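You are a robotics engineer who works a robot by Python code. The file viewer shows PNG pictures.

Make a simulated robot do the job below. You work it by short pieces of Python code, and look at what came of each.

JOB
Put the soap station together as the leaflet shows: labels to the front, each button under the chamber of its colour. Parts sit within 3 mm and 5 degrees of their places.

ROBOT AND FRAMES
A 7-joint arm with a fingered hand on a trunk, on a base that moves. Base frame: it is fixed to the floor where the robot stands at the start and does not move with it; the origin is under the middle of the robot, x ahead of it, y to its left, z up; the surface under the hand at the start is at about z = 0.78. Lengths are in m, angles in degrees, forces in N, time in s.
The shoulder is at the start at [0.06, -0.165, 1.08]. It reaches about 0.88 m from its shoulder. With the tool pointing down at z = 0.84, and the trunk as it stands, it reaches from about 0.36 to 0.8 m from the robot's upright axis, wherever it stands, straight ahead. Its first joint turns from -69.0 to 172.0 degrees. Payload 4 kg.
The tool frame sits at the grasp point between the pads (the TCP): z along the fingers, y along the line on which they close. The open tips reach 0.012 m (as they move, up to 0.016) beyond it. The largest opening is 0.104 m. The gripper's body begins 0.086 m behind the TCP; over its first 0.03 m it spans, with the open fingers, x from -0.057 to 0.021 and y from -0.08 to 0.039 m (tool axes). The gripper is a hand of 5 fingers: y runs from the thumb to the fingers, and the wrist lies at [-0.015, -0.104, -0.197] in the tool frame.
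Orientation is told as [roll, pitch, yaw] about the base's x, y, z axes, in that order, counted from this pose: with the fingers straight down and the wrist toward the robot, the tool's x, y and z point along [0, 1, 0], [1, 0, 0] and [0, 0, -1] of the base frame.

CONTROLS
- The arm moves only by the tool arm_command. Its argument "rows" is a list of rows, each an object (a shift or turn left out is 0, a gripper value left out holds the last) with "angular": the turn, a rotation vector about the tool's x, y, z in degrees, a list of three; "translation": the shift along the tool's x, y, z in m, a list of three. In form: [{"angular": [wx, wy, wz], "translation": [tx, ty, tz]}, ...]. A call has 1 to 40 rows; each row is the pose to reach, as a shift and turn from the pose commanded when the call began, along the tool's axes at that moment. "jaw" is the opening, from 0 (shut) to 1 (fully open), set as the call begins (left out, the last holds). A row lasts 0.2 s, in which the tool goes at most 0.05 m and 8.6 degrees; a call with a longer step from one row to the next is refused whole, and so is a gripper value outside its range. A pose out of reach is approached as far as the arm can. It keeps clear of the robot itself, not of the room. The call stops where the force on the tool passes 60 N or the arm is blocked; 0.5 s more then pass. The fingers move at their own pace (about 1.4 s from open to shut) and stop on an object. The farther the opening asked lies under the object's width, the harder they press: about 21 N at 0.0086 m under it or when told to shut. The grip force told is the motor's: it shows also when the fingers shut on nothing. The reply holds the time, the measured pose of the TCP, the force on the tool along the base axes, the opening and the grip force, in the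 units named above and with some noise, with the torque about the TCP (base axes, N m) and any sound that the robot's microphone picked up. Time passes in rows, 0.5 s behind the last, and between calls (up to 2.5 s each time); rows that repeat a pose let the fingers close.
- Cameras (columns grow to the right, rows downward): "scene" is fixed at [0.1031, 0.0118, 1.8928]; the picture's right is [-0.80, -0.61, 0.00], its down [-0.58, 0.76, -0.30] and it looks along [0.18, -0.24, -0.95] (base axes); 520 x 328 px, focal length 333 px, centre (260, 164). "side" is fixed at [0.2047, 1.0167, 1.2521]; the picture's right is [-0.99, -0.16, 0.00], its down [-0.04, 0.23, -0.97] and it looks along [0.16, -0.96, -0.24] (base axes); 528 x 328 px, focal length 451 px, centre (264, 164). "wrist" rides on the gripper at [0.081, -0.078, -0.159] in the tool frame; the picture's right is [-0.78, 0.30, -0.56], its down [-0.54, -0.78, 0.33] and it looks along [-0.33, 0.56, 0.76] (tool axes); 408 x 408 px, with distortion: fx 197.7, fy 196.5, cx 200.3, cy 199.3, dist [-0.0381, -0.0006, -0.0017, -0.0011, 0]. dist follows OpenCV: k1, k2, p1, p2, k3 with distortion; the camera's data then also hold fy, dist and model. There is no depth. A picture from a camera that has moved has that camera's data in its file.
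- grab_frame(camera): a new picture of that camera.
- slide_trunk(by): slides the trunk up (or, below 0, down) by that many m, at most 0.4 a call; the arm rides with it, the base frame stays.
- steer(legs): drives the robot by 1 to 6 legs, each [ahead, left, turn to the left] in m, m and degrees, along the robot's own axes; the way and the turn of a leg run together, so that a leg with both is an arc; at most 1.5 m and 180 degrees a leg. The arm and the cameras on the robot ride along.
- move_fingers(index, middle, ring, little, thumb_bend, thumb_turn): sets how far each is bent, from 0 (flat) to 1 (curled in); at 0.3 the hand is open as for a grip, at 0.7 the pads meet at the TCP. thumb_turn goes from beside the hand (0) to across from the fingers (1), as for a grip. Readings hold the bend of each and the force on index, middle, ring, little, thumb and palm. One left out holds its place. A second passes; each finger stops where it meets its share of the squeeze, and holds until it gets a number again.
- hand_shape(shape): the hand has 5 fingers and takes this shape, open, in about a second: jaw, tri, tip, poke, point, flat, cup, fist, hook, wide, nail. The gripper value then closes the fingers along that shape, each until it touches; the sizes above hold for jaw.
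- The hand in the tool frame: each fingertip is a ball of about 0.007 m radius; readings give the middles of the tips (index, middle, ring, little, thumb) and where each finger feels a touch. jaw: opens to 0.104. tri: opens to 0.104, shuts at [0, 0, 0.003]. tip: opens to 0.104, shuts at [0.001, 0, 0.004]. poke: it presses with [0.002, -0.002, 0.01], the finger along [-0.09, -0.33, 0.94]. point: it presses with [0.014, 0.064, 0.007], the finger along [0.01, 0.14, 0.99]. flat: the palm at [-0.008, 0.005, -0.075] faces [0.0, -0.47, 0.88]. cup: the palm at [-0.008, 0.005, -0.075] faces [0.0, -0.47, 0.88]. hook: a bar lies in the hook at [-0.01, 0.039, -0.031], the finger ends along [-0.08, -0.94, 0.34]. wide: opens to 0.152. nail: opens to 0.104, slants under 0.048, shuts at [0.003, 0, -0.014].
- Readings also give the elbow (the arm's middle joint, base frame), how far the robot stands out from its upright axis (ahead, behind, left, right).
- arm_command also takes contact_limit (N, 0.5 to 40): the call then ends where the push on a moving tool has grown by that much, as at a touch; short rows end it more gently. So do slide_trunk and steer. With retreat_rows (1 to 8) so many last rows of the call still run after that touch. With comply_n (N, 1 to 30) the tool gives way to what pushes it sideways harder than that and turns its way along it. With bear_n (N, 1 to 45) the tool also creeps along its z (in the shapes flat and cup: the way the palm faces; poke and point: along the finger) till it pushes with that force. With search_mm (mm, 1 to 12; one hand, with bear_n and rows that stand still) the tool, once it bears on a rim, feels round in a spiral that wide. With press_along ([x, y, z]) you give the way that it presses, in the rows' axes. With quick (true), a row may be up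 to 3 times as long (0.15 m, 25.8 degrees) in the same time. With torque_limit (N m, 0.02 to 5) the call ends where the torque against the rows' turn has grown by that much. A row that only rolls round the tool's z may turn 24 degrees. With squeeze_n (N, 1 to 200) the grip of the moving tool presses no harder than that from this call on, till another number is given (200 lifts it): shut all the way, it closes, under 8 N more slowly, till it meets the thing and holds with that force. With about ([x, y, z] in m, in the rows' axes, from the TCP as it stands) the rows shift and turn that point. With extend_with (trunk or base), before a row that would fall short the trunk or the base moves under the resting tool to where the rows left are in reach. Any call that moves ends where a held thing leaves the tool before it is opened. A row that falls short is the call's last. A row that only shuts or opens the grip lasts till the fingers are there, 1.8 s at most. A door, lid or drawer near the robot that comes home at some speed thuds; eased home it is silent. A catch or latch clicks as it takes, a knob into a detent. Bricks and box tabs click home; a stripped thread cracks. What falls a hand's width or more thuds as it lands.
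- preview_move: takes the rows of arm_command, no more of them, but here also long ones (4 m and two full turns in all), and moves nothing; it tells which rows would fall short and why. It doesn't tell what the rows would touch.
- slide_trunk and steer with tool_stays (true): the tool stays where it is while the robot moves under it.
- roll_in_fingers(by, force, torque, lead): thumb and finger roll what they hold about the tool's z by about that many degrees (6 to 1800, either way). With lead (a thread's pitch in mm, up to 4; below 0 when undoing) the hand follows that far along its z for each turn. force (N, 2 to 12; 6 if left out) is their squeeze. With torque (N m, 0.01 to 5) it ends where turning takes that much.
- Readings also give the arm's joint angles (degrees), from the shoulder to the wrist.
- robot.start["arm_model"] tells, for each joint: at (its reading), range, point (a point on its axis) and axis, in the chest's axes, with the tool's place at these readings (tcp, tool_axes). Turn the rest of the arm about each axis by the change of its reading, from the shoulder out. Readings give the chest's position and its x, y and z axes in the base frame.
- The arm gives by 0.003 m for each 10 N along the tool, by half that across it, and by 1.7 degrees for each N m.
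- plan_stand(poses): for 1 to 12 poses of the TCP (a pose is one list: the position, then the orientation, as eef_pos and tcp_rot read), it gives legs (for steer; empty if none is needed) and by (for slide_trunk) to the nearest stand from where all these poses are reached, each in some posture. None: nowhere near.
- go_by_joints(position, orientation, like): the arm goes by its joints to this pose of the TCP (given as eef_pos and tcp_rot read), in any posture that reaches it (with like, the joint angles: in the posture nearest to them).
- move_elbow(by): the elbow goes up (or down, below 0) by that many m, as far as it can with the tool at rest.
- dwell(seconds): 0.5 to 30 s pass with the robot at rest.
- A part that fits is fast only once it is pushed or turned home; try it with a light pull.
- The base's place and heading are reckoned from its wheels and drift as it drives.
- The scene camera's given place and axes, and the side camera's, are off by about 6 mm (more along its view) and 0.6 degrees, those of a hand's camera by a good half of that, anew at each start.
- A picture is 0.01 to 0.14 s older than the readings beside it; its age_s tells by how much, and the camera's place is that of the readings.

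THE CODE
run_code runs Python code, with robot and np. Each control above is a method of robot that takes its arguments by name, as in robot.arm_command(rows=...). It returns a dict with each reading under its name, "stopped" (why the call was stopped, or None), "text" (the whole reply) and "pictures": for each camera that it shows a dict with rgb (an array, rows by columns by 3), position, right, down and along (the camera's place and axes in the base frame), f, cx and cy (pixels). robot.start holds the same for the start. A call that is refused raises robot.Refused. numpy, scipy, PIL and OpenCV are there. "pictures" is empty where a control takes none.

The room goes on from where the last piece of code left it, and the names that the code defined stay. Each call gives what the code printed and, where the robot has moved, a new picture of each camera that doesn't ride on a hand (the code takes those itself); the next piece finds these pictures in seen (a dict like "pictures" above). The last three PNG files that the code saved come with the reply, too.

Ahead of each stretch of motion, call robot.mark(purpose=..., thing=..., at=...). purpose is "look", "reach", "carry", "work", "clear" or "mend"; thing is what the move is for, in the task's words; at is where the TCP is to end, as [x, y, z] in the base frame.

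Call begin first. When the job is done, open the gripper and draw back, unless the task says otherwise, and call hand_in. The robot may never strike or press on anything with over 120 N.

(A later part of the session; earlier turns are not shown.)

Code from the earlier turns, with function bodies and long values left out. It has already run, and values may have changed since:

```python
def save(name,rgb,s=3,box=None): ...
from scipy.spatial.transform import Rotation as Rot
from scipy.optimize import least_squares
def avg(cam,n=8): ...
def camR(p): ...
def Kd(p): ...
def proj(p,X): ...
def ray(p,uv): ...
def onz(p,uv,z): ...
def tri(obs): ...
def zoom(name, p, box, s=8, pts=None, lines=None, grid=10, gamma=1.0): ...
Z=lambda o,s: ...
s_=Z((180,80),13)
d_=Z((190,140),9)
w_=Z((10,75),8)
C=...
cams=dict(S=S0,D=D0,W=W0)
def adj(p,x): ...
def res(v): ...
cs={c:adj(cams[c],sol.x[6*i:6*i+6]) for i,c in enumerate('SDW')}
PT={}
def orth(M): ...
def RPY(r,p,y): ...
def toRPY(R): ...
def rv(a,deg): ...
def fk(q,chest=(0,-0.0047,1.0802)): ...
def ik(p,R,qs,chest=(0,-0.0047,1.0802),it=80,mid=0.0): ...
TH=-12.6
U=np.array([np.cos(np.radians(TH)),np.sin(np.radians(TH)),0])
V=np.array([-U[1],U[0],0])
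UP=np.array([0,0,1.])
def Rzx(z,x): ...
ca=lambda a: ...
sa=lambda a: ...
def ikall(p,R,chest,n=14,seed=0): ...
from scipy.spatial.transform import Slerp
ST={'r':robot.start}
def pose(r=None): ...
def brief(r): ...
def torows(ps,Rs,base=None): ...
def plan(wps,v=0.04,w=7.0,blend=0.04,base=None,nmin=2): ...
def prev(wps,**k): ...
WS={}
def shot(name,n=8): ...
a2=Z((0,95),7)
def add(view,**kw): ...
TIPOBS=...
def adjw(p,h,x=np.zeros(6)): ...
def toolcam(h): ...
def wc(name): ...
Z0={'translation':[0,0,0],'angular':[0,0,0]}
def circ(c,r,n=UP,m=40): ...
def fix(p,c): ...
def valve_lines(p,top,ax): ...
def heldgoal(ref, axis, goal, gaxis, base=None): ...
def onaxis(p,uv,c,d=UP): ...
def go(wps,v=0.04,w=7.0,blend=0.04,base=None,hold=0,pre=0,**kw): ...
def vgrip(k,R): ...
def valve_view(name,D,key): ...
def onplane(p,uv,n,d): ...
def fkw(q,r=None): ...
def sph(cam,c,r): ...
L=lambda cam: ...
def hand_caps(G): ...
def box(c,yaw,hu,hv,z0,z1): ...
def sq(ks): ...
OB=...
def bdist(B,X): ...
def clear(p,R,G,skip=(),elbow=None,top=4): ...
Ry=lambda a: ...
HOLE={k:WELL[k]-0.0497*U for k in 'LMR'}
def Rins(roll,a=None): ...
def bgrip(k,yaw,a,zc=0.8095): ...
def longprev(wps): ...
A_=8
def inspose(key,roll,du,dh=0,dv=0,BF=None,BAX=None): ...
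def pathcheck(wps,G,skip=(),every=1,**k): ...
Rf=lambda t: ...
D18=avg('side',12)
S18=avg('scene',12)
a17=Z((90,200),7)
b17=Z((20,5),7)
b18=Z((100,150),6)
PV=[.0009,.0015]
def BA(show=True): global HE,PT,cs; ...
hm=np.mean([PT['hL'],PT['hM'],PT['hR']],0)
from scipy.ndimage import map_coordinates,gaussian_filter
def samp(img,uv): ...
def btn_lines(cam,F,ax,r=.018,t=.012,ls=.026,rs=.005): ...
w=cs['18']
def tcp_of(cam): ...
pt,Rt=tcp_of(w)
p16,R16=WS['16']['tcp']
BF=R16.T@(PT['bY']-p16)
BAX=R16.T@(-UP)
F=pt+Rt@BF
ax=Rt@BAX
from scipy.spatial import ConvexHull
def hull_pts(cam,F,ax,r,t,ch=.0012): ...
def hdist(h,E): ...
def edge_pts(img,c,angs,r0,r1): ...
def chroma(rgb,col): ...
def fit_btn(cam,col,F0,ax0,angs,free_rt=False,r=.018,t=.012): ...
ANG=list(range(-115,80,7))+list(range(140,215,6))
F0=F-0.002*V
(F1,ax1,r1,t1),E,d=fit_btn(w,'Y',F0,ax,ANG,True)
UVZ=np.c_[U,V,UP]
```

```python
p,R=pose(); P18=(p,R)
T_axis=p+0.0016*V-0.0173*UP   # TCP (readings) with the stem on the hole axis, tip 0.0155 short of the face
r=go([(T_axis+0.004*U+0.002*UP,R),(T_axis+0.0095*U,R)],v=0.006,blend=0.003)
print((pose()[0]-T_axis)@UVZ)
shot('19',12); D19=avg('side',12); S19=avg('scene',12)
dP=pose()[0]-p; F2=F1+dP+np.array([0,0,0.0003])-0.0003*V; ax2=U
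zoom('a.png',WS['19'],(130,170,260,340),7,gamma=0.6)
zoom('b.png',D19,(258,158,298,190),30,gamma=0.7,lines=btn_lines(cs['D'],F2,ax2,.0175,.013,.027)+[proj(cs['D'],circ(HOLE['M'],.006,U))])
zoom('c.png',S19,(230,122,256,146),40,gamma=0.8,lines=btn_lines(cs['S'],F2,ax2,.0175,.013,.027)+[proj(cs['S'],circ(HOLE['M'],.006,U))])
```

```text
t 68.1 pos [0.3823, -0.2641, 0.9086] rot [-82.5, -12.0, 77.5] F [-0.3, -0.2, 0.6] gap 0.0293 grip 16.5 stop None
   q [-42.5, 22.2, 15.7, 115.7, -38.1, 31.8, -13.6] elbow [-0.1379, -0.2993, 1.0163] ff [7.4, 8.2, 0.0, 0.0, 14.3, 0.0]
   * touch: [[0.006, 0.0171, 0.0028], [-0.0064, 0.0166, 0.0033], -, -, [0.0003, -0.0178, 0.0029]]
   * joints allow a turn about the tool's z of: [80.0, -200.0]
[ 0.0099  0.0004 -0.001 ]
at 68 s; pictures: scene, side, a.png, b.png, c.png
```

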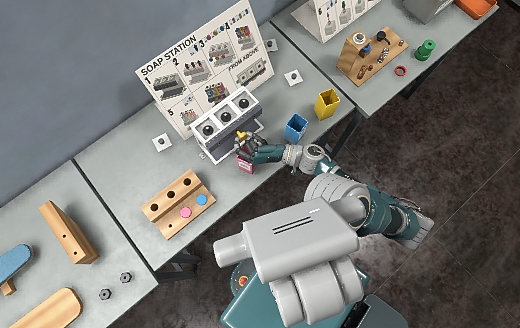

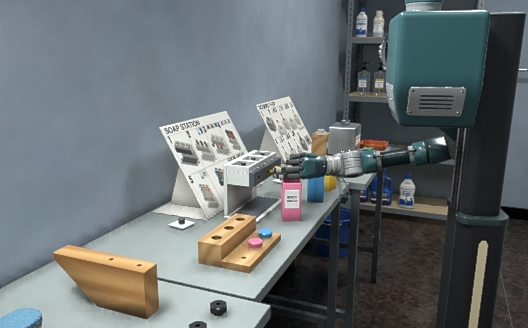

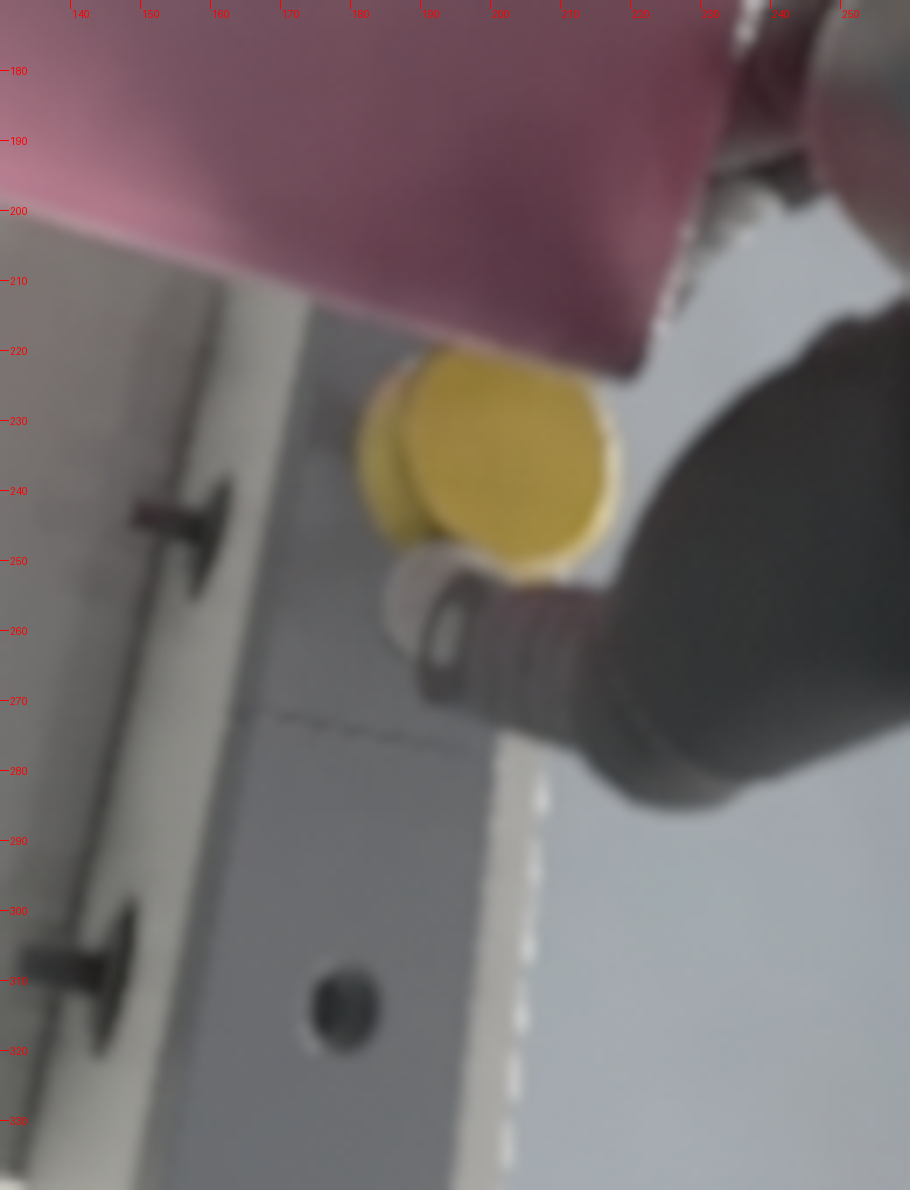

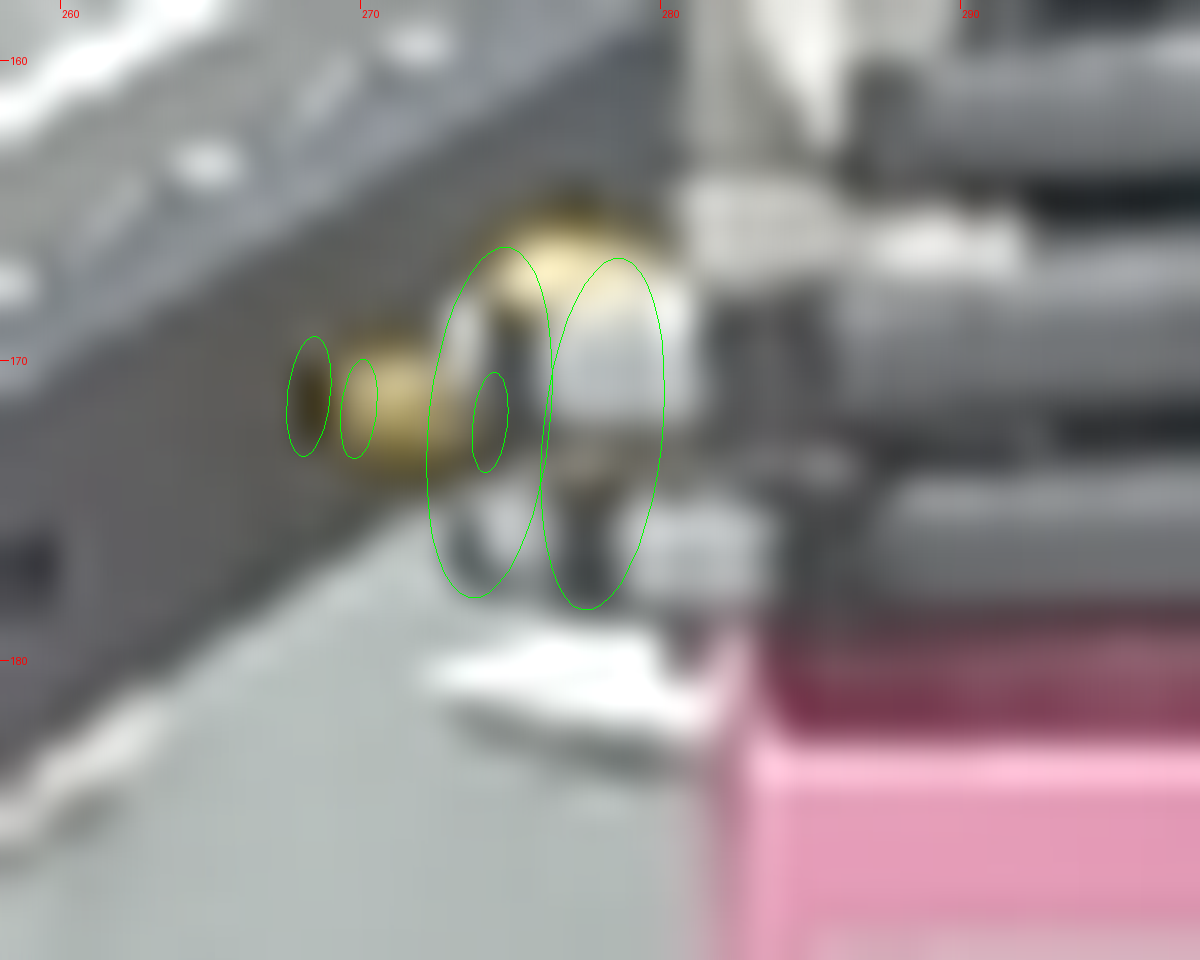

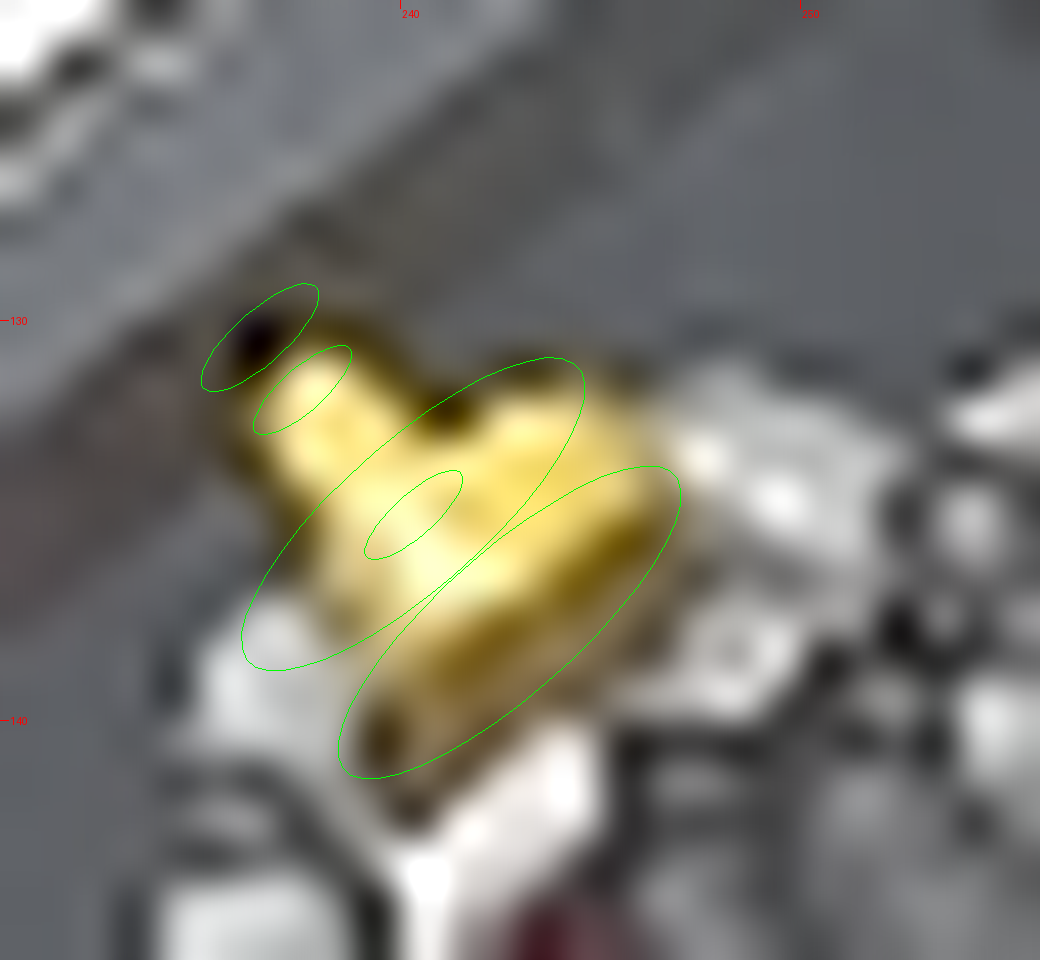

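```python
w19=adjw(WS['19'],HE,np.r_[cs['18']['position']-wc('18')['position'],0,0,0])
X=onplane(w19,(179.3,314.3),U,HOLE['R']@U); print('seen-model',(X-HOLE['R'])@UVZ)
X=onplane(cs['18'],C['hR']['18'],U,HOLE['R']@U); print('seen-model 18',(X-HOLE['R'])@UVZ)
robot.mark(purpose='work',thing='yellow button',at=(T_axis+0.030*U).tolist())
p,R=pose()
r=go([(T_axis+0.0125*U-0.0003*UP,R),(T_axis+0.034*U-0.0003*UP,R)],v=0.0022,blend=0.001,contact_limit=8)
print((pose()[0]-T_axis)@UVZ, np.array(r['ft_force'])@UVZ, r['ft_torque'])
shot('20'); D20=avg('side'); S20=avg('scene')
zoom('a.png',WS['20'],(130,170,260,340),7,gamma=0.6)
zoom('b.png',D20,(258,158,298,190),30,gamma=0.7)
zoom('c.png',S20,(226,118,256,146),36,gamma=0.8)
```

```text
seen-model [ 0.     -0.0011  0.0005]
seen-model 18 [-0.     -0.0002  0.0002]
t 71.0 pos [0.3968, -0.2669, 0.9095] rot [-82.5, -12.1, 77.5] F [-3.4, 1.0, 0.2] gap 0.0297 grip 15.8 stop stopped in row 12: the force on the tool changed by as much as was asked; the commanded pose now lies on the row's line, as far along as the tool got
   q [-40.1, 23.9, 14.8, 114.6, -38.1, 30.5, -12.3] elbow [-0.1231, -0.3053, 1.0124] ff [7.7, 9.0, 0.0, 0.0, 14.9, 0.1]
   * touch: [[0.0059, 0.0172, 0.0029], [-0.0067, 0.0175, 0.0035], -, -, [0.0013, -0.0165, 0.0032]]
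   * joints allow a turn about the tool's z of: [90.0, -200.0]
[ 0.0247  0.0008 -0.0001] [-3.5363  0.2342  0.2   ] [-0.01, -0.01, 0.01]
at 71 s; pictures: scene, side, a.png, b.png, c.png
```

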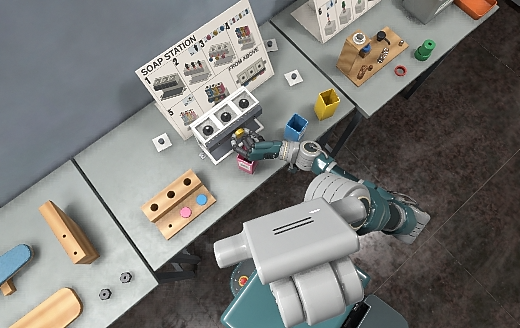

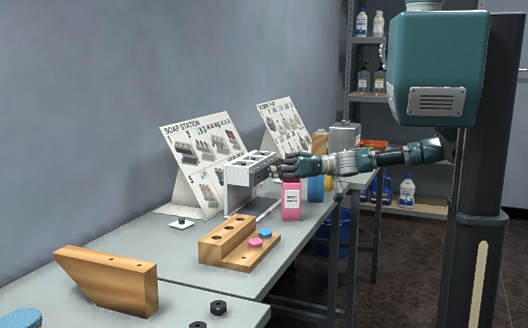

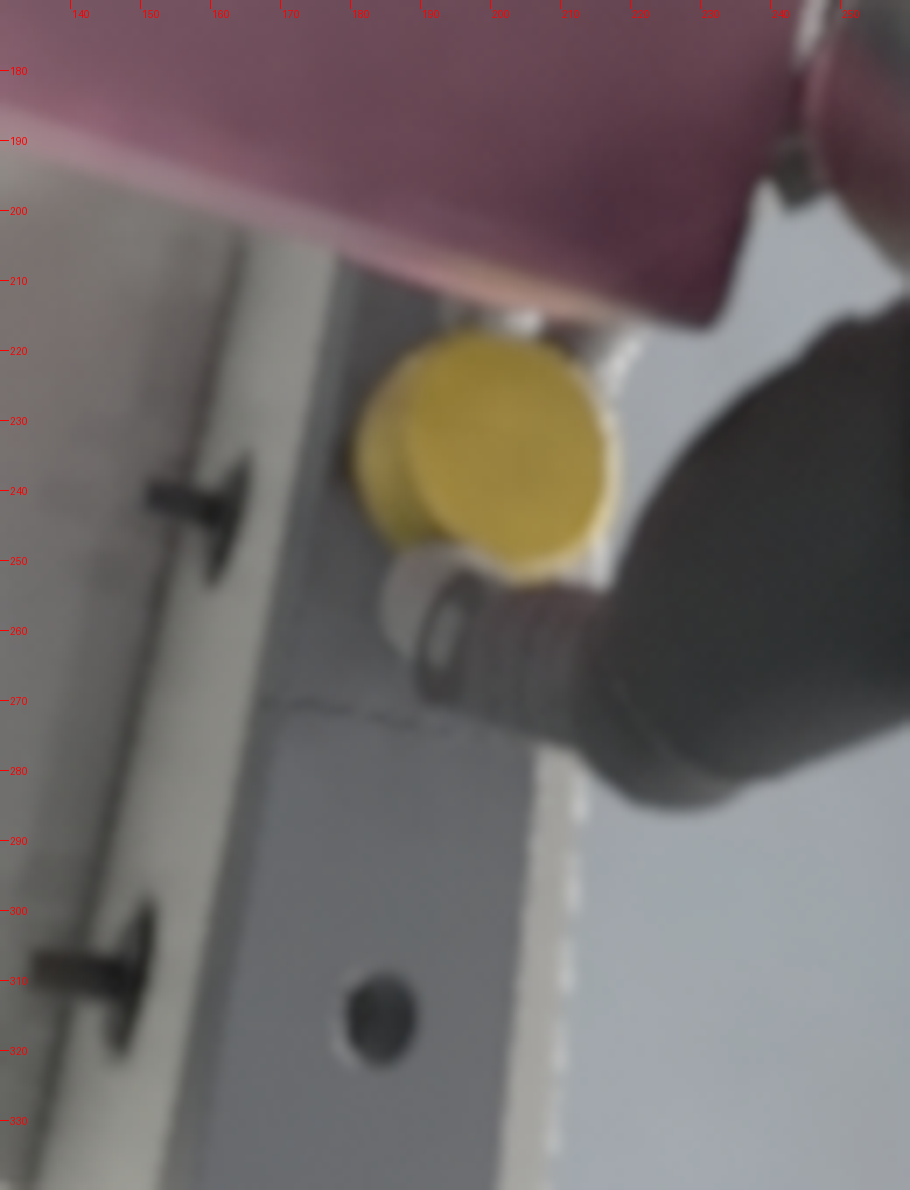

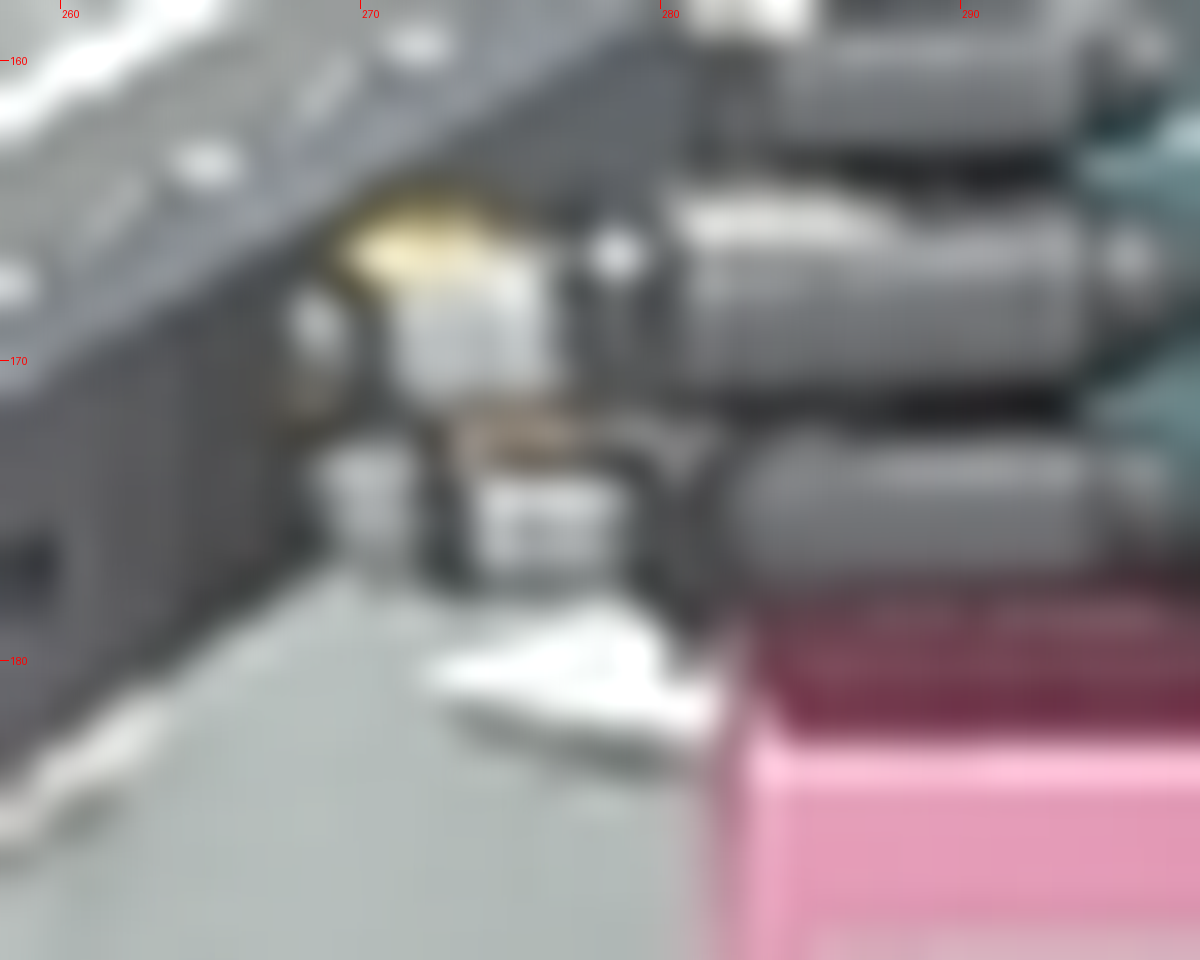

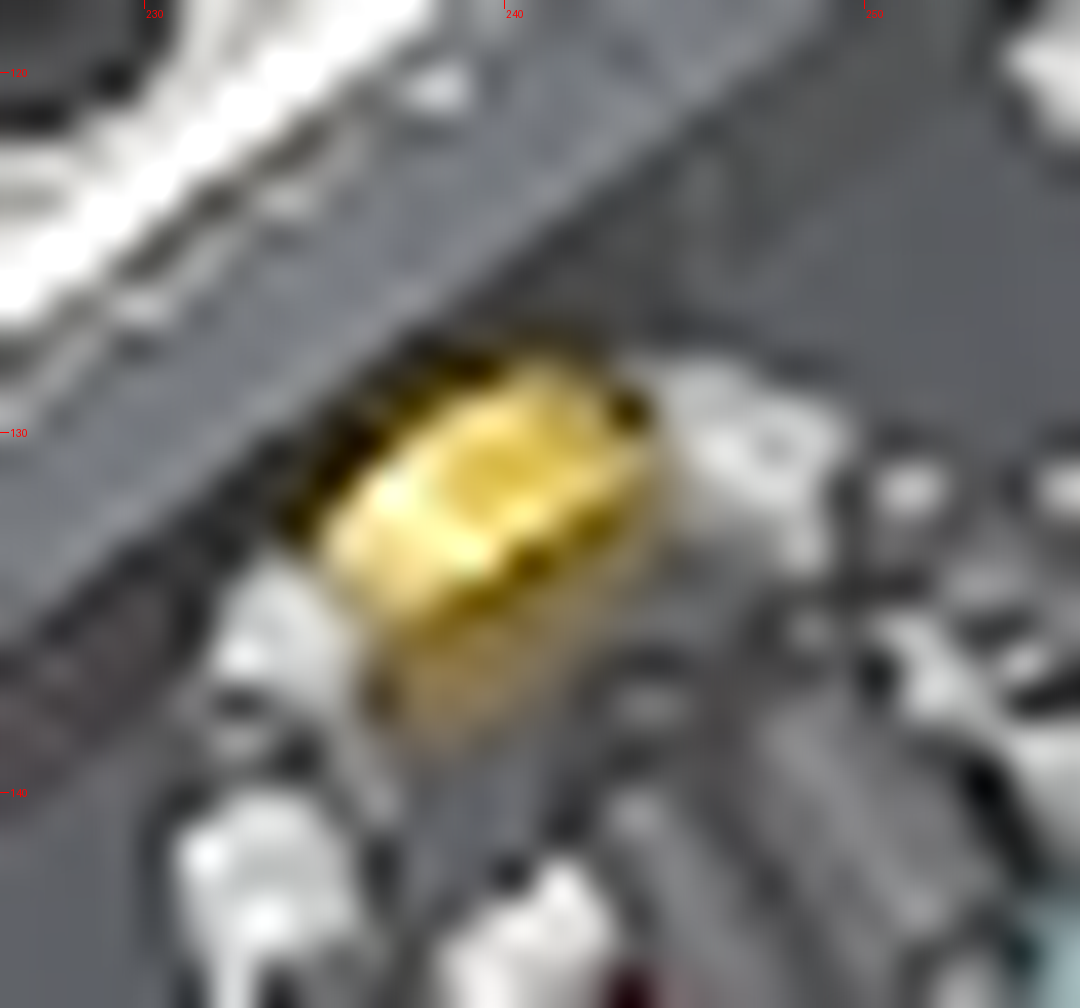

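```python
p,R=pose()
r=go([(p+0.008*U,R)],v=0.0012,contact_limit=15)
print((pose()[0]-T_axis)@UVZ, np.array(r['ft_force'])@UVZ, r['ft_torque'],r['fingertips'])
shot('21'); D21=avg('side'); S21=avg('scene')
zoom('a.png',WS['21'],(130,170,260,340),7,gamma=0.6)
zoom('c.png',S21,(226,118,256,146),36,gamma=0.8)
```

```text
t 72.9 pos [0.4017, -0.2671, 0.9107] rot [-82.5, -12.1, 77.6] F [-9.4, 2.9, 0.8] gap 0.03 grip 16.2 stop None
   q [-39.1, 24.5, 14.4, 113.9, -38.2, 30.1, -11.9] elbow [-0.1165, -0.3106, 1.0078] ff [7.6, 8.6, 0.1, 0.0, 14.6, 0.0]
   * touch: [[0.0062, 0.0163, 0.0031], [-0.0077, 0.017, 0.004], -, -, [0.0008, -0.0165, 0.0028]]
   * joints allow a turn about the tool's z of: [90.0, -200.0]
   * heard: snap
[0.0295 0.0017 0.0011] [-9.8062  0.7796  0.8   ] [-0.03, -0.02, -0.01] [[0.0085, 0.0206, 0.0029], [-0.0093, 0.0211, 0.0042], [-0.0251, -0.0037, -0.0656], [-0.0371, -0.0056, -0.0707], [0.0001, -0.022, 0.003]]
at 73 s; pictures: scene, side, a.png, c.png
```

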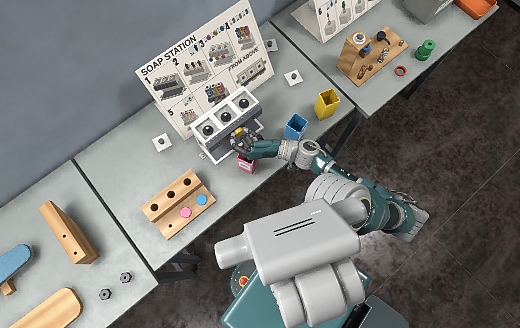

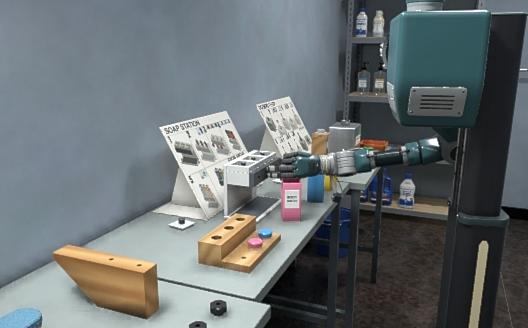

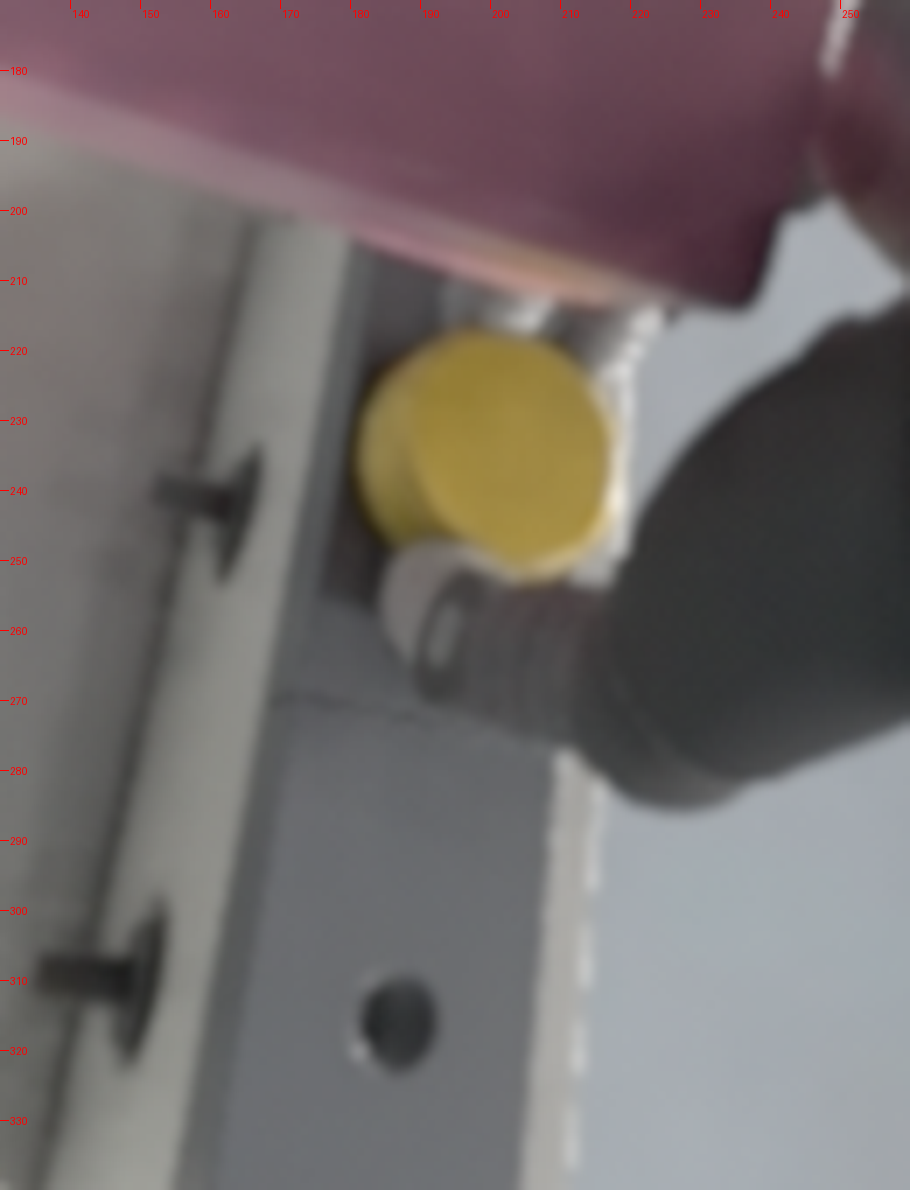

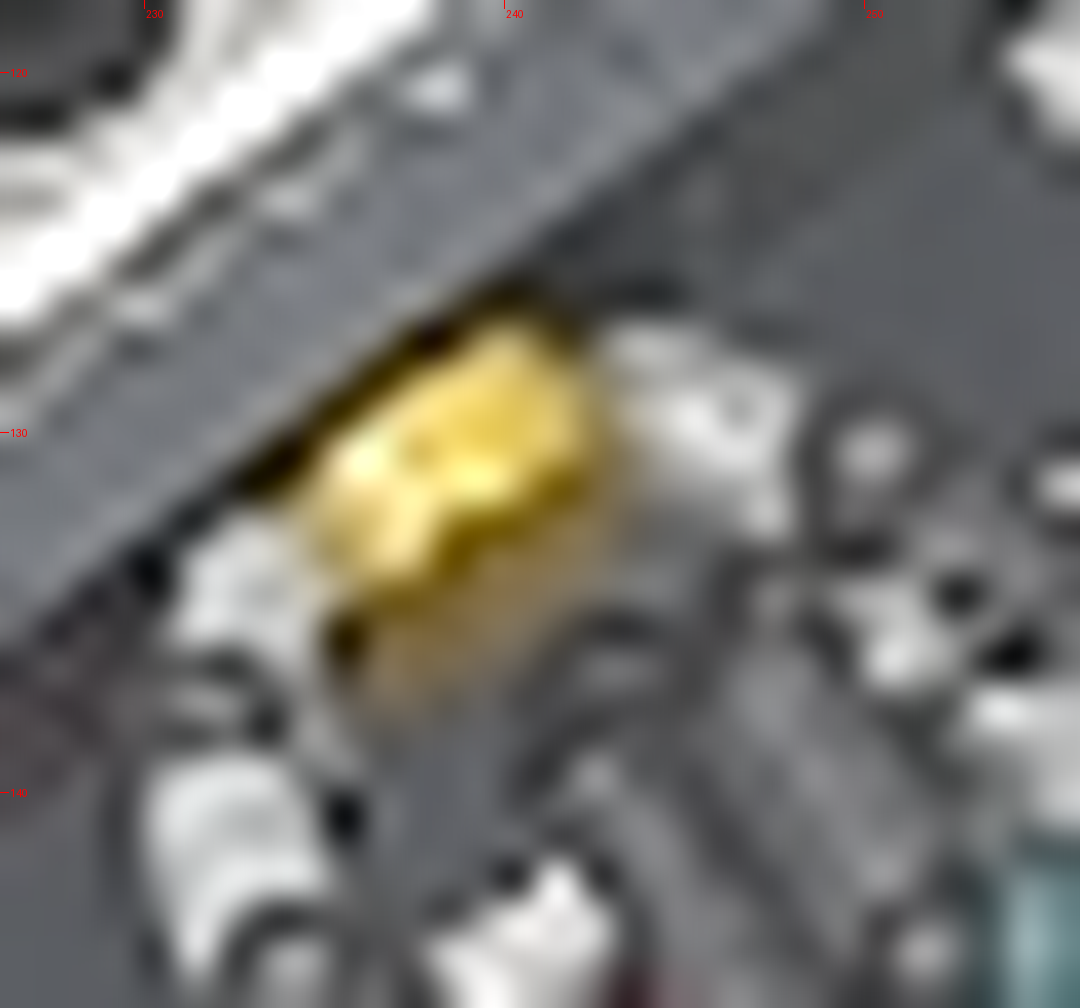

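```python
for k,kk in [('pink',['pk1','pk2','pk3','pk4']),('blue',['bl1','bl2','bl3','bl4'])]:
    c,a,s=sq(kk); OB[k]=box(c,a,.027,.027,.78,c[2]+.001)
OB['fascia']=box(hm+0.008*U,TH,.008,.107,.891,.9305); OB['btnM']=box(HOLE['M']-.0065*U,TH,.0065,.018,.893,.929); OB.pop('bY',None)
p,R=pose(); base=ST['cmd']; pP,RP=bgrip('bP',100,A_,zc=PT['bP'][2]-0.0058)
sl=Slerp([0,1],Rot.from_matrix([RP,R])); Rf=lambda t:sl([t]).as_matrix()[0]
wps=[(p-0.020*U+0.002*UP,R),(p-0.035*U+0.032*UP+0.04*V,R),([0.384,-0.13,0.945],Rf(0.9)),([0.393,-0.02,0.912],Rf(0.5)),(pP+[0,0,.06],RP),(pP+[0,0,.025],RP)]
bl=[0.008,0.02,0.05,0.05,0.02]
pathcheck(wps,0.048,skip=('btnM',),blend=bl,v=0.026,w=6.5,every=2)
r=prev(wps,blend=bl,v=0.026,w=6.5)
```

```text
0 [ 0.392 -0.265  0.912] [-40.  24.  15. 114. -38.  31. -12.] 0.0 [-0.13 -0.3   1.01] [(8.9, 'idx3', 'pink'), (8.9, 'palmI', 'pink')]
2 [ 0.378 -0.231  0.935] [-44.  23.  13. 122. -40.  26. -12.] 0.0 [-0.15 -0.3   1.02] [(18.5, 'th3', 'pink'), (23.3, 'th2', 'pink')]
4 [ 0.38  -0.181  0.944] [-44.  29.   3. 129. -44.  12.  -8.] 0.0 [-0.14 -0.33  1.03] [(31.5, 'th3', 'pink'), (33.7, 'th1', 'pink')]
6 [ 0.384 -0.129  0.941] [-37.  39. -12. 133. -45.  -6.  -5.] 0.0 [-0.09 -0.37  1.04] [(46.0, 'th2', 'pink'), (47.0, 'th1', 'pink')]
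8 [ 0.387 -0.094  0.934] [-15.  57. -36. 138. -28. -27.  -4.] 0.0 [ 0.02 -0.44  1.07] [(59.1, 'th1', 'fascia'), (71.2, 'th1', 'house')]
10 [ 0.39  -0.057  0.923] [  8.  57. -53. 138.  -1. -39. -14.] 0.0 [ 0.1  -0.44  1.07] [(76.1, 'th1', 'step'), (76.9, 'idx1', 'step')]
12 [ 0.393 -0.027  0.911] [ 23.  53. -60. 135.  22. -47. -22.] 0.0 [ 0.15 -0.42  1.06] [(65.2, 'th1', 'step'), (69.7, 'idx1', 'step')]
14 [ 0.395 -0.009  0.9  ] [ 33.  48. -63. 128.  44. -53. -28.] 0.0 [ 0.19 -0.41  1.07] [(56.3, 'th1', 'step'), (62.3, 'mid1', 'step')]
16 [0.396 0.005 0.889] [ 40.  43. -65. 119.  62. -58. -34.] 0.0 [ 0.23 -0.38  1.07] [(46.6, 'th1', 'step'), (52.9, 'mid1', 'step')]
18 [0.398 0.016 0.878] [ 44.  38. -66. 108.  78. -65. -41.] 0.0 [ 0.26 -0.36  1.07] [(37.0, 'th1', 'step'), (46.1, 'mid1', 'step')]
20 [0.399 0.024 0.858] [ 45.  33. -67.  98.  85. -69. -46.] 0.0 [ 0.27 -0.33  1.06] [(23.0, 'th1', 'step'), (32.3, 'th2', 'step')]
22 [0.399 0.025 0.836] [ 43.  32. -67.  96.  84. -68. -48.] 0.0 [ 0.27 -0.33  1.05] [(12.5, 'idx1', 'bP'), (13.3, 'th1', 'bP')]
23 every row is in reach
fingertips at the last pose, as now bent (base frame): [[0.392, 0.041, 0.831], [0.409, 0.043, 0.828], [0.438, 0.023, 0.895], [0.451, 0.024, 0.899], [0.407, 0.0, 0.83]]
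at 73 s; pictures: scene, side
```

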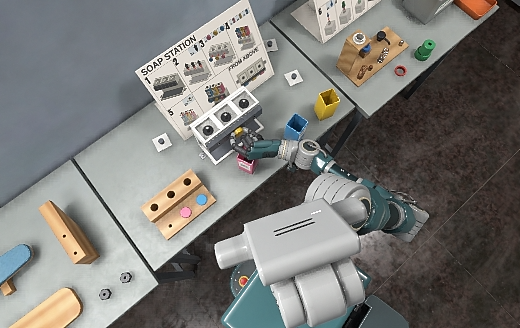

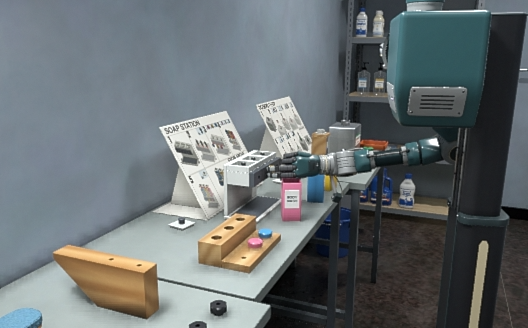

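```python
def gorows(ps,Rs,base=None,**kw):
    r=brief(robot.arm_command(rows=torows(ps,Rs,base),**kw)); ST['cmd']=(ps[-1],Rs[-1]); return r
robot.mark(purpose='reach',thing='pink button',at=pP.tolist())
q1=p-0.017*U
ps,Rs=plan([(p-0.030*U+0.012*UP+0.004*V,R)]+wps[1:],blend=bl,v=0.026,w=6.5,base=(q1,R))
ps=[p,p-0.003*U,p-0.009*U,q1]+list(ps); Rs=[R]*4+list(Rs)
r=gorows(ps,Rs,base=base,jaw=0.47)
shot('22'); S22=avg('scene'); D22=avg('side'); w=wc('22')
zoom('a.png',S22,(195,85,275,165),12)
zoom('b.png',D22,(235,140,305,200),15,gamma=0.8)
zoom('c.png',w,(110,170,270,330),7,lines=[proj(w,circ(PT[k],.0175)) for k in ['bB','bP']])
```

```text
t 79.3 pos [0.4006, 0.0233, 0.835] rot [8.1, 0.3, 100.0] F [0.8, -0.3, 0.2] gap 0.0485 grip 0.1 stop None
   q [40.9, 30.8, -63.7, 96.3, 81.3, -70.4, -47.6] elbow [0.265, -0.3241, 1.0351] ff [0.2, 0.1, 0.1, 0.1, 0.0, 0.1]
   * joints allow a turn about the tool's z of: [130.0, -150.0]
at 79 s; pictures: scene, side, a.png, b.png, c.png
```

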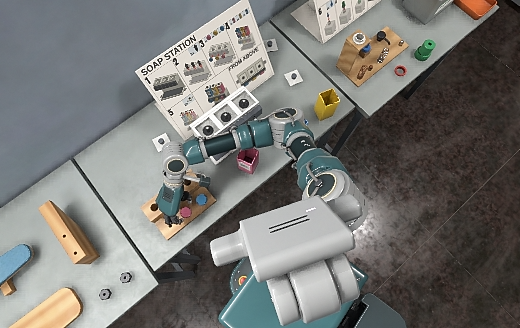

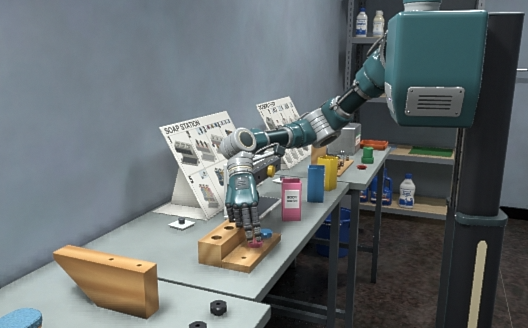

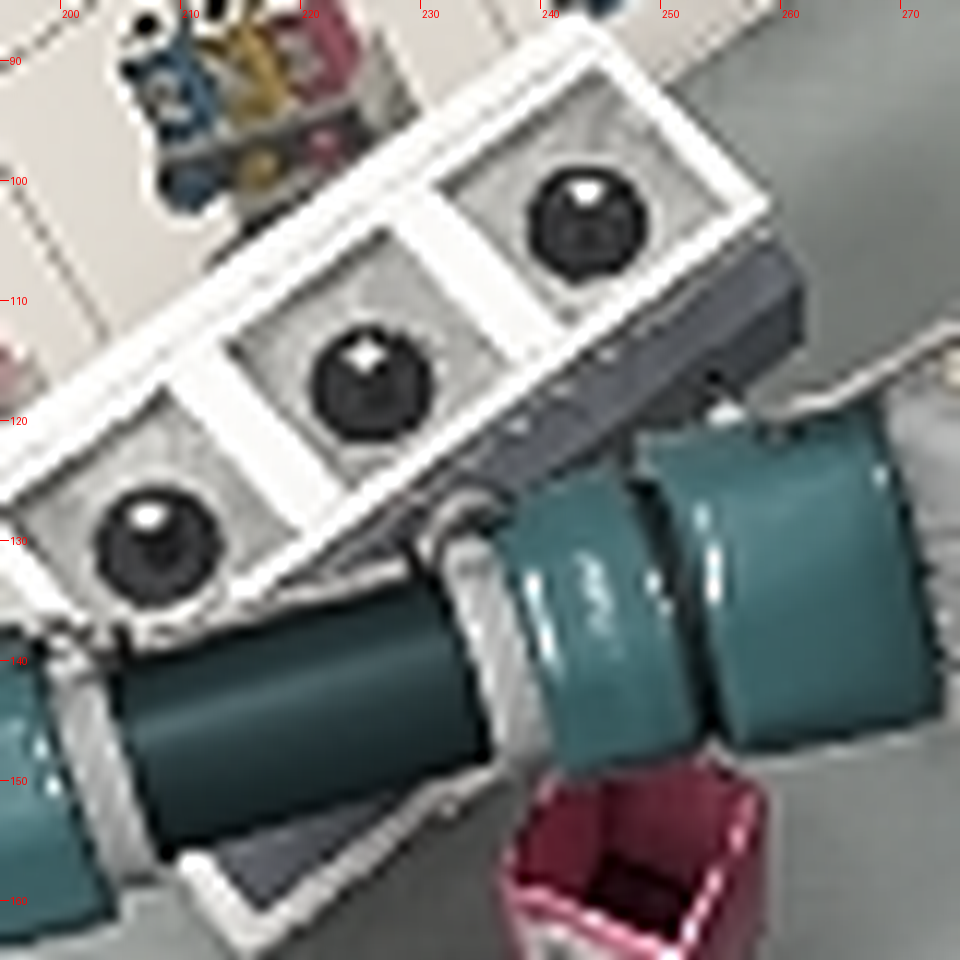

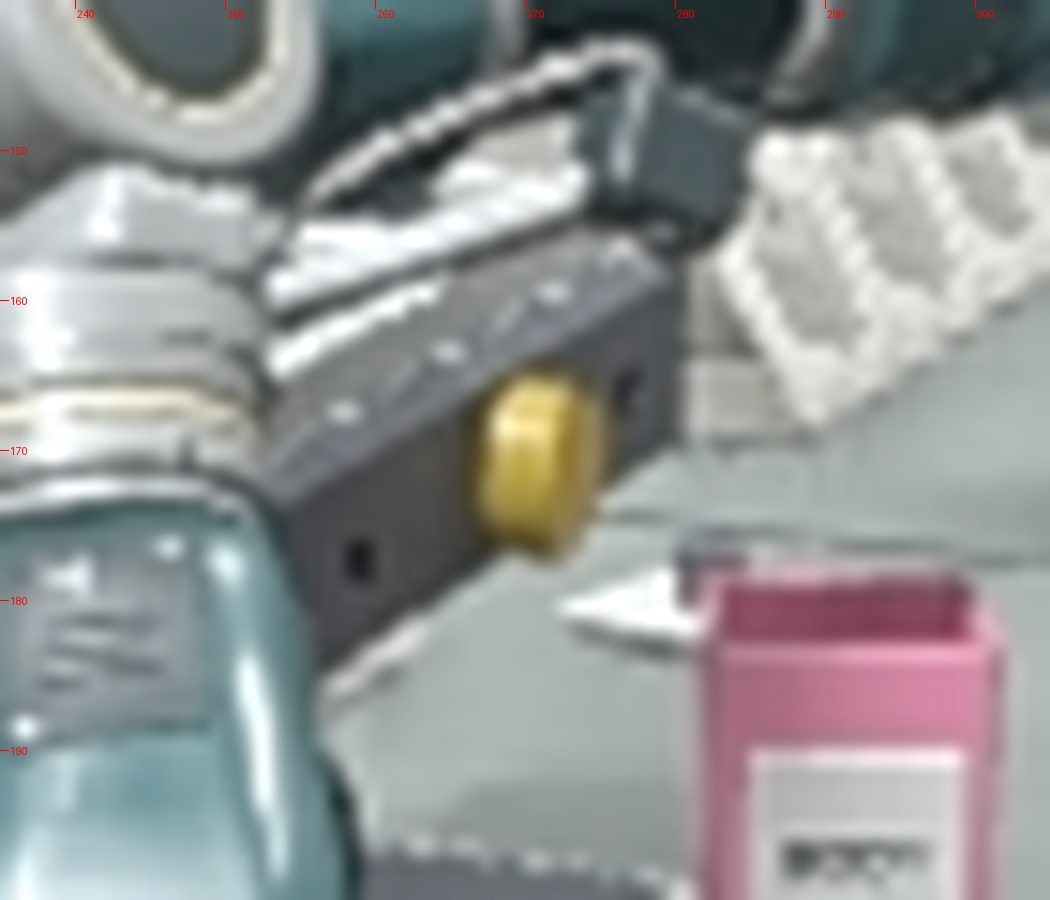

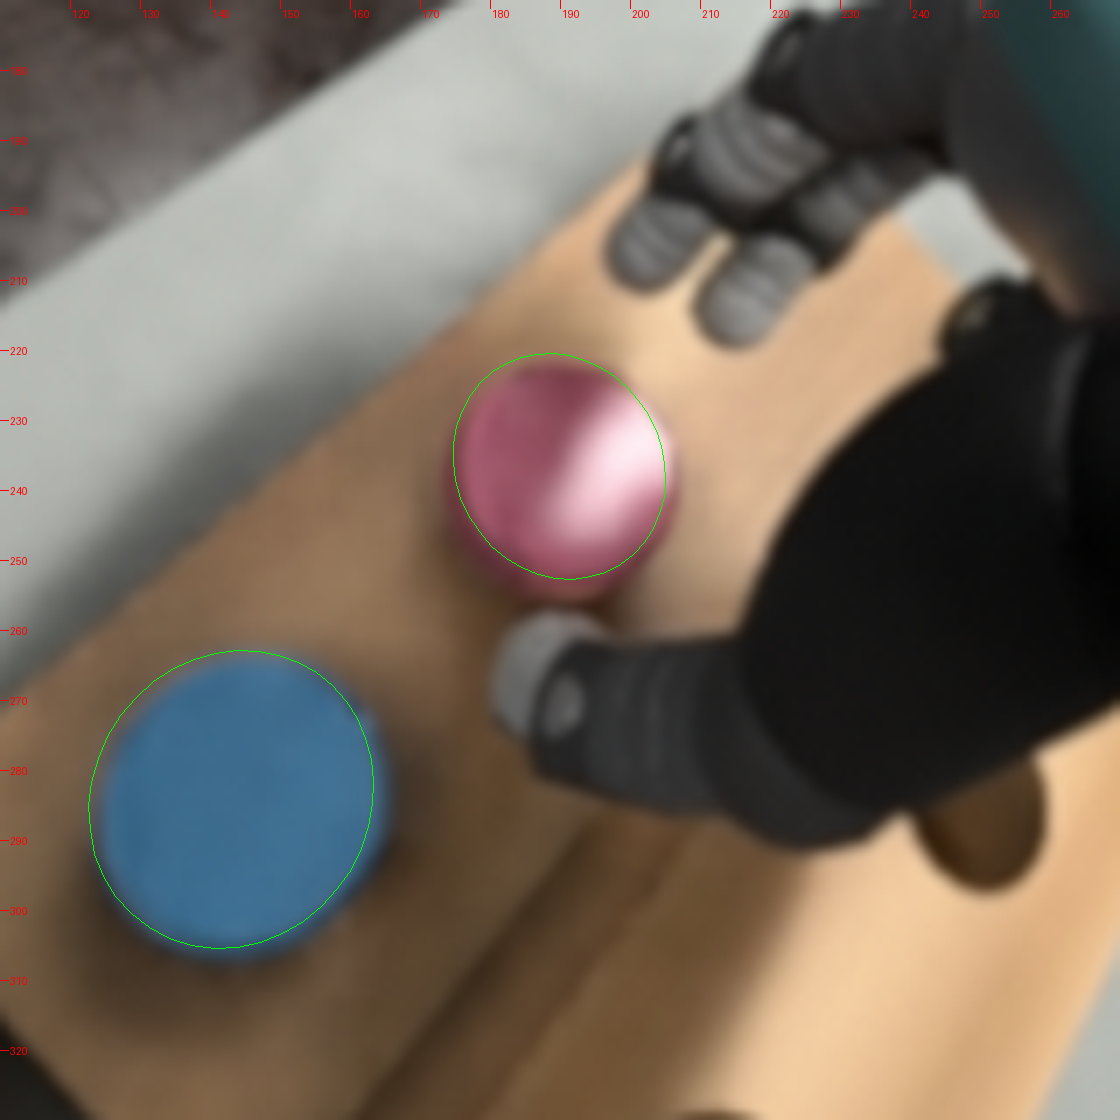

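```python
g=pP+RP@[-0.0015,-0.0005,0]; g[2]=0.8123
r=go([(g+[0,0,0.012],RP),(g,RP)],v=0.007,blend=0.004)
r=brief(robot.arm_command(rows=[Z0],jaw=0.2,squeeze_n=16)); print(r['fingertips'])
assert min(r['finger forces'][i] for i in (0,1,4))>2
shot('23')
p,R=pose(); BF=np.array([-0.0006,0.0006,-0.0009]); BAX=R.T@(-UP)
ph,Rh=inspose('R',5,-0.046,0.014)
sl=Slerp([0,1],Rot.from_matrix([R,Rh])); Rf=lambda t:sl([t]).as_matrix()[0]
wps=[(p+[0,0,0.06],R),([0.392,-0.025,0.912],Rf(0.55)),([0.384,-0.13,0.945],Rf(0.93)),(ph+[0,0,0.018]+0.045*V-0.004*U,Rh),(ph,Rh)]
bl=[0.02,0.05,0.05,0.025]
OB.pop('bP',None)
pathcheck(wps,0.036,blend=bl,v=0.026,w=6.5,every=2)
r=prev(wps,blend=bl,v=0.026,w=6.5)
zoom('c.png',WS['23'],(160,190,250,280),10,gamma=0.8)
```

```text
t 80.8 pos [0.4013, 0.0243, 0.8119] rot [8.2, 0.3, 100.0] F [0.3, 0.0, 0.1] gap 0.0485 grip 0.1 stop None
   q [39.4, 30.0, -64.3, 93.6, 80.5, -68.8, -49.9] elbow [0.2583, -0.3193, 1.0308] ff [0.0, 0.1, 0.0, 0.0, 0.1, 0.1]
   * joints allow a turn about the tool's z of: [150.0, -140.0]
t 82.1 pos [0.4013, 0.0243, 0.812] rot [8.1, 0.3, 100.0] F [0.2, 1.1, 0.8] gap 0.0299 grip 15.9 stop None
   q [39.4, 30.1, -64.3, 93.7, 80.5, -68.7, -50.0] elbow [0.2613, -0.3176, 1.0297] ff [7.5, 7.9, 0.0, 0.0, 14.0, 0.0]
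   * mean force: [0.0, 0.68, 0.05]
   * touch: [[0.0077, 0.0172, 0.0041], [-0.0059, 0.0176, 0.004], -, -, [0.0006, -0.0182, 0.0017]]
   * joints allow a turn about the tool's z of: [150.0, -140.0]
[[0.0087, 0.0215, 0.0035], [-0.0078, 0.0211, 0.0034], [-0.025, -0.0065, -0.0605], [-0.0356, -0.0072, -0.0676], [0.0003, -0.0217, 0.0027]]
0 [0.401 0.024 0.822] [ 40.  31. -64.  95.  81. -69. -49.] 0.0 [ 0.26 -0.32  1.03] [(10.9, 'mid1', 'board'), (11.2, 'th2', 'step')]
2 [0.401 0.022 0.867] [ 44.  33. -63. 100.  84. -72. -44.] 0.0 [ 0.27 -0.33  1.05] [(28.6, 'th1', 'step'), (37.4, 'mid1', 'step')]
4 [0.399 0.012 0.881] [ 42.  39. -64. 112.  72. -65. -38.] 0.0 [ 0.25 -0.36  1.06] [(39.9, 'th1', 'step'), (44.9, 'mid1', 'step')]
6 [0.397 0.    0.891] [ 38.  44. -64. 123.  56. -59. -32.] 0.0 [ 0.23 -0.39  1.06] [(49.1, 'th1', 'step'), (52.4, 'mid1', 'step')]
8 [ 0.395 -0.013  0.901] [ 32.  48. -63. 131.  37. -55. -26.] 0.0 [ 0.2  -0.41  1.06] [(58.2, 'th1', 'step'), (61.4, 'mid1', 'step')]
10 [ 0.392 -0.03   0.91 ] [ 22.  52. -61. 137.  16. -51. -21.] 0.0 [ 0.16 -0.42  1.06] [(66.6, 'th1', 'step'), (66.8, 'idx1', 'step')]
12 [ 0.389 -0.06   0.923] [  9.  57. -56. 140.  -7. -44. -15.] 0.0 [ 0.1  -0.44  1.06] [(73.9, 'idx1', 'step'), (77.9, 'th1', 'step')]
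14 [ 0.386 -0.097  0.934] [ -9.  60. -46. 139. -36. -35.  -1.] 0.0 [ 0.05 -0.45  1.08] [(60.1, 'th1', 'fascia'), (72.1, 'th1', 'house')]
16 [ 0.382 -0.141  0.942] [-26.  61. -33. 135. -72. -30.  26.] 0.0 [ 0.   -0.46  1.1 ] [(47.3, 'th2', 'pink'), (48.0, 'th1', 'pink')]
18 [ 0.375 -0.191  0.944] [-31.  74. -32. 133. -89. -39.  49.] 0.0 [ 0.02 -0.49  1.16] [(37.6, 'th1', 'pink'), (37.6, 'th3', 'pink')]
20 [ 0.367 -0.241  0.943] [-29.  85. -41. 128. -97. -52.  63.] 0.0 [ 0.06 -0.5   1.22] [(30.1, 'th1', 'btnM'), (33.3, 'idx1', 'pink')]
22 [ 0.36  -0.291  0.939] [ -24.   91.  -50.  122. -102.  -61.   73.] 0.0 [ 0.07 -0.5   1.24] [(26.1, 'idx1', 'btnM'), (29.3, 'idx1', 'pink')]
24 [ 0.355 -0.325  0.927] [ -19.   92.  -57.  116. -106.  -65.   80.] 0.0 [ 0.07 -0.5   1.25] [(21.5, 'idx3', 'pink'), (23.3, 'idx2', 'pink')]
25 [ 0.354 -0.331  0.924] [ -17.   92.  -59.  115. -107.  -65.   81.] 0.0 [ 0.07 -0.5   1.25] [(22.4, 'idx3', 'pink'), (24.3, 'idx2', 'pink')]
26 every row is in reach
fingertips at the last pose, as now bent (base frame): [[0.36, -0.312, 0.914], [0.362, -0.314, 0.93], [0.294, -0.329, 0.954], [0.29, -0.33, 0.965], [0.35, -0.354, 0.918]]
at 82 s; pictures: scene, side, c.png
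```

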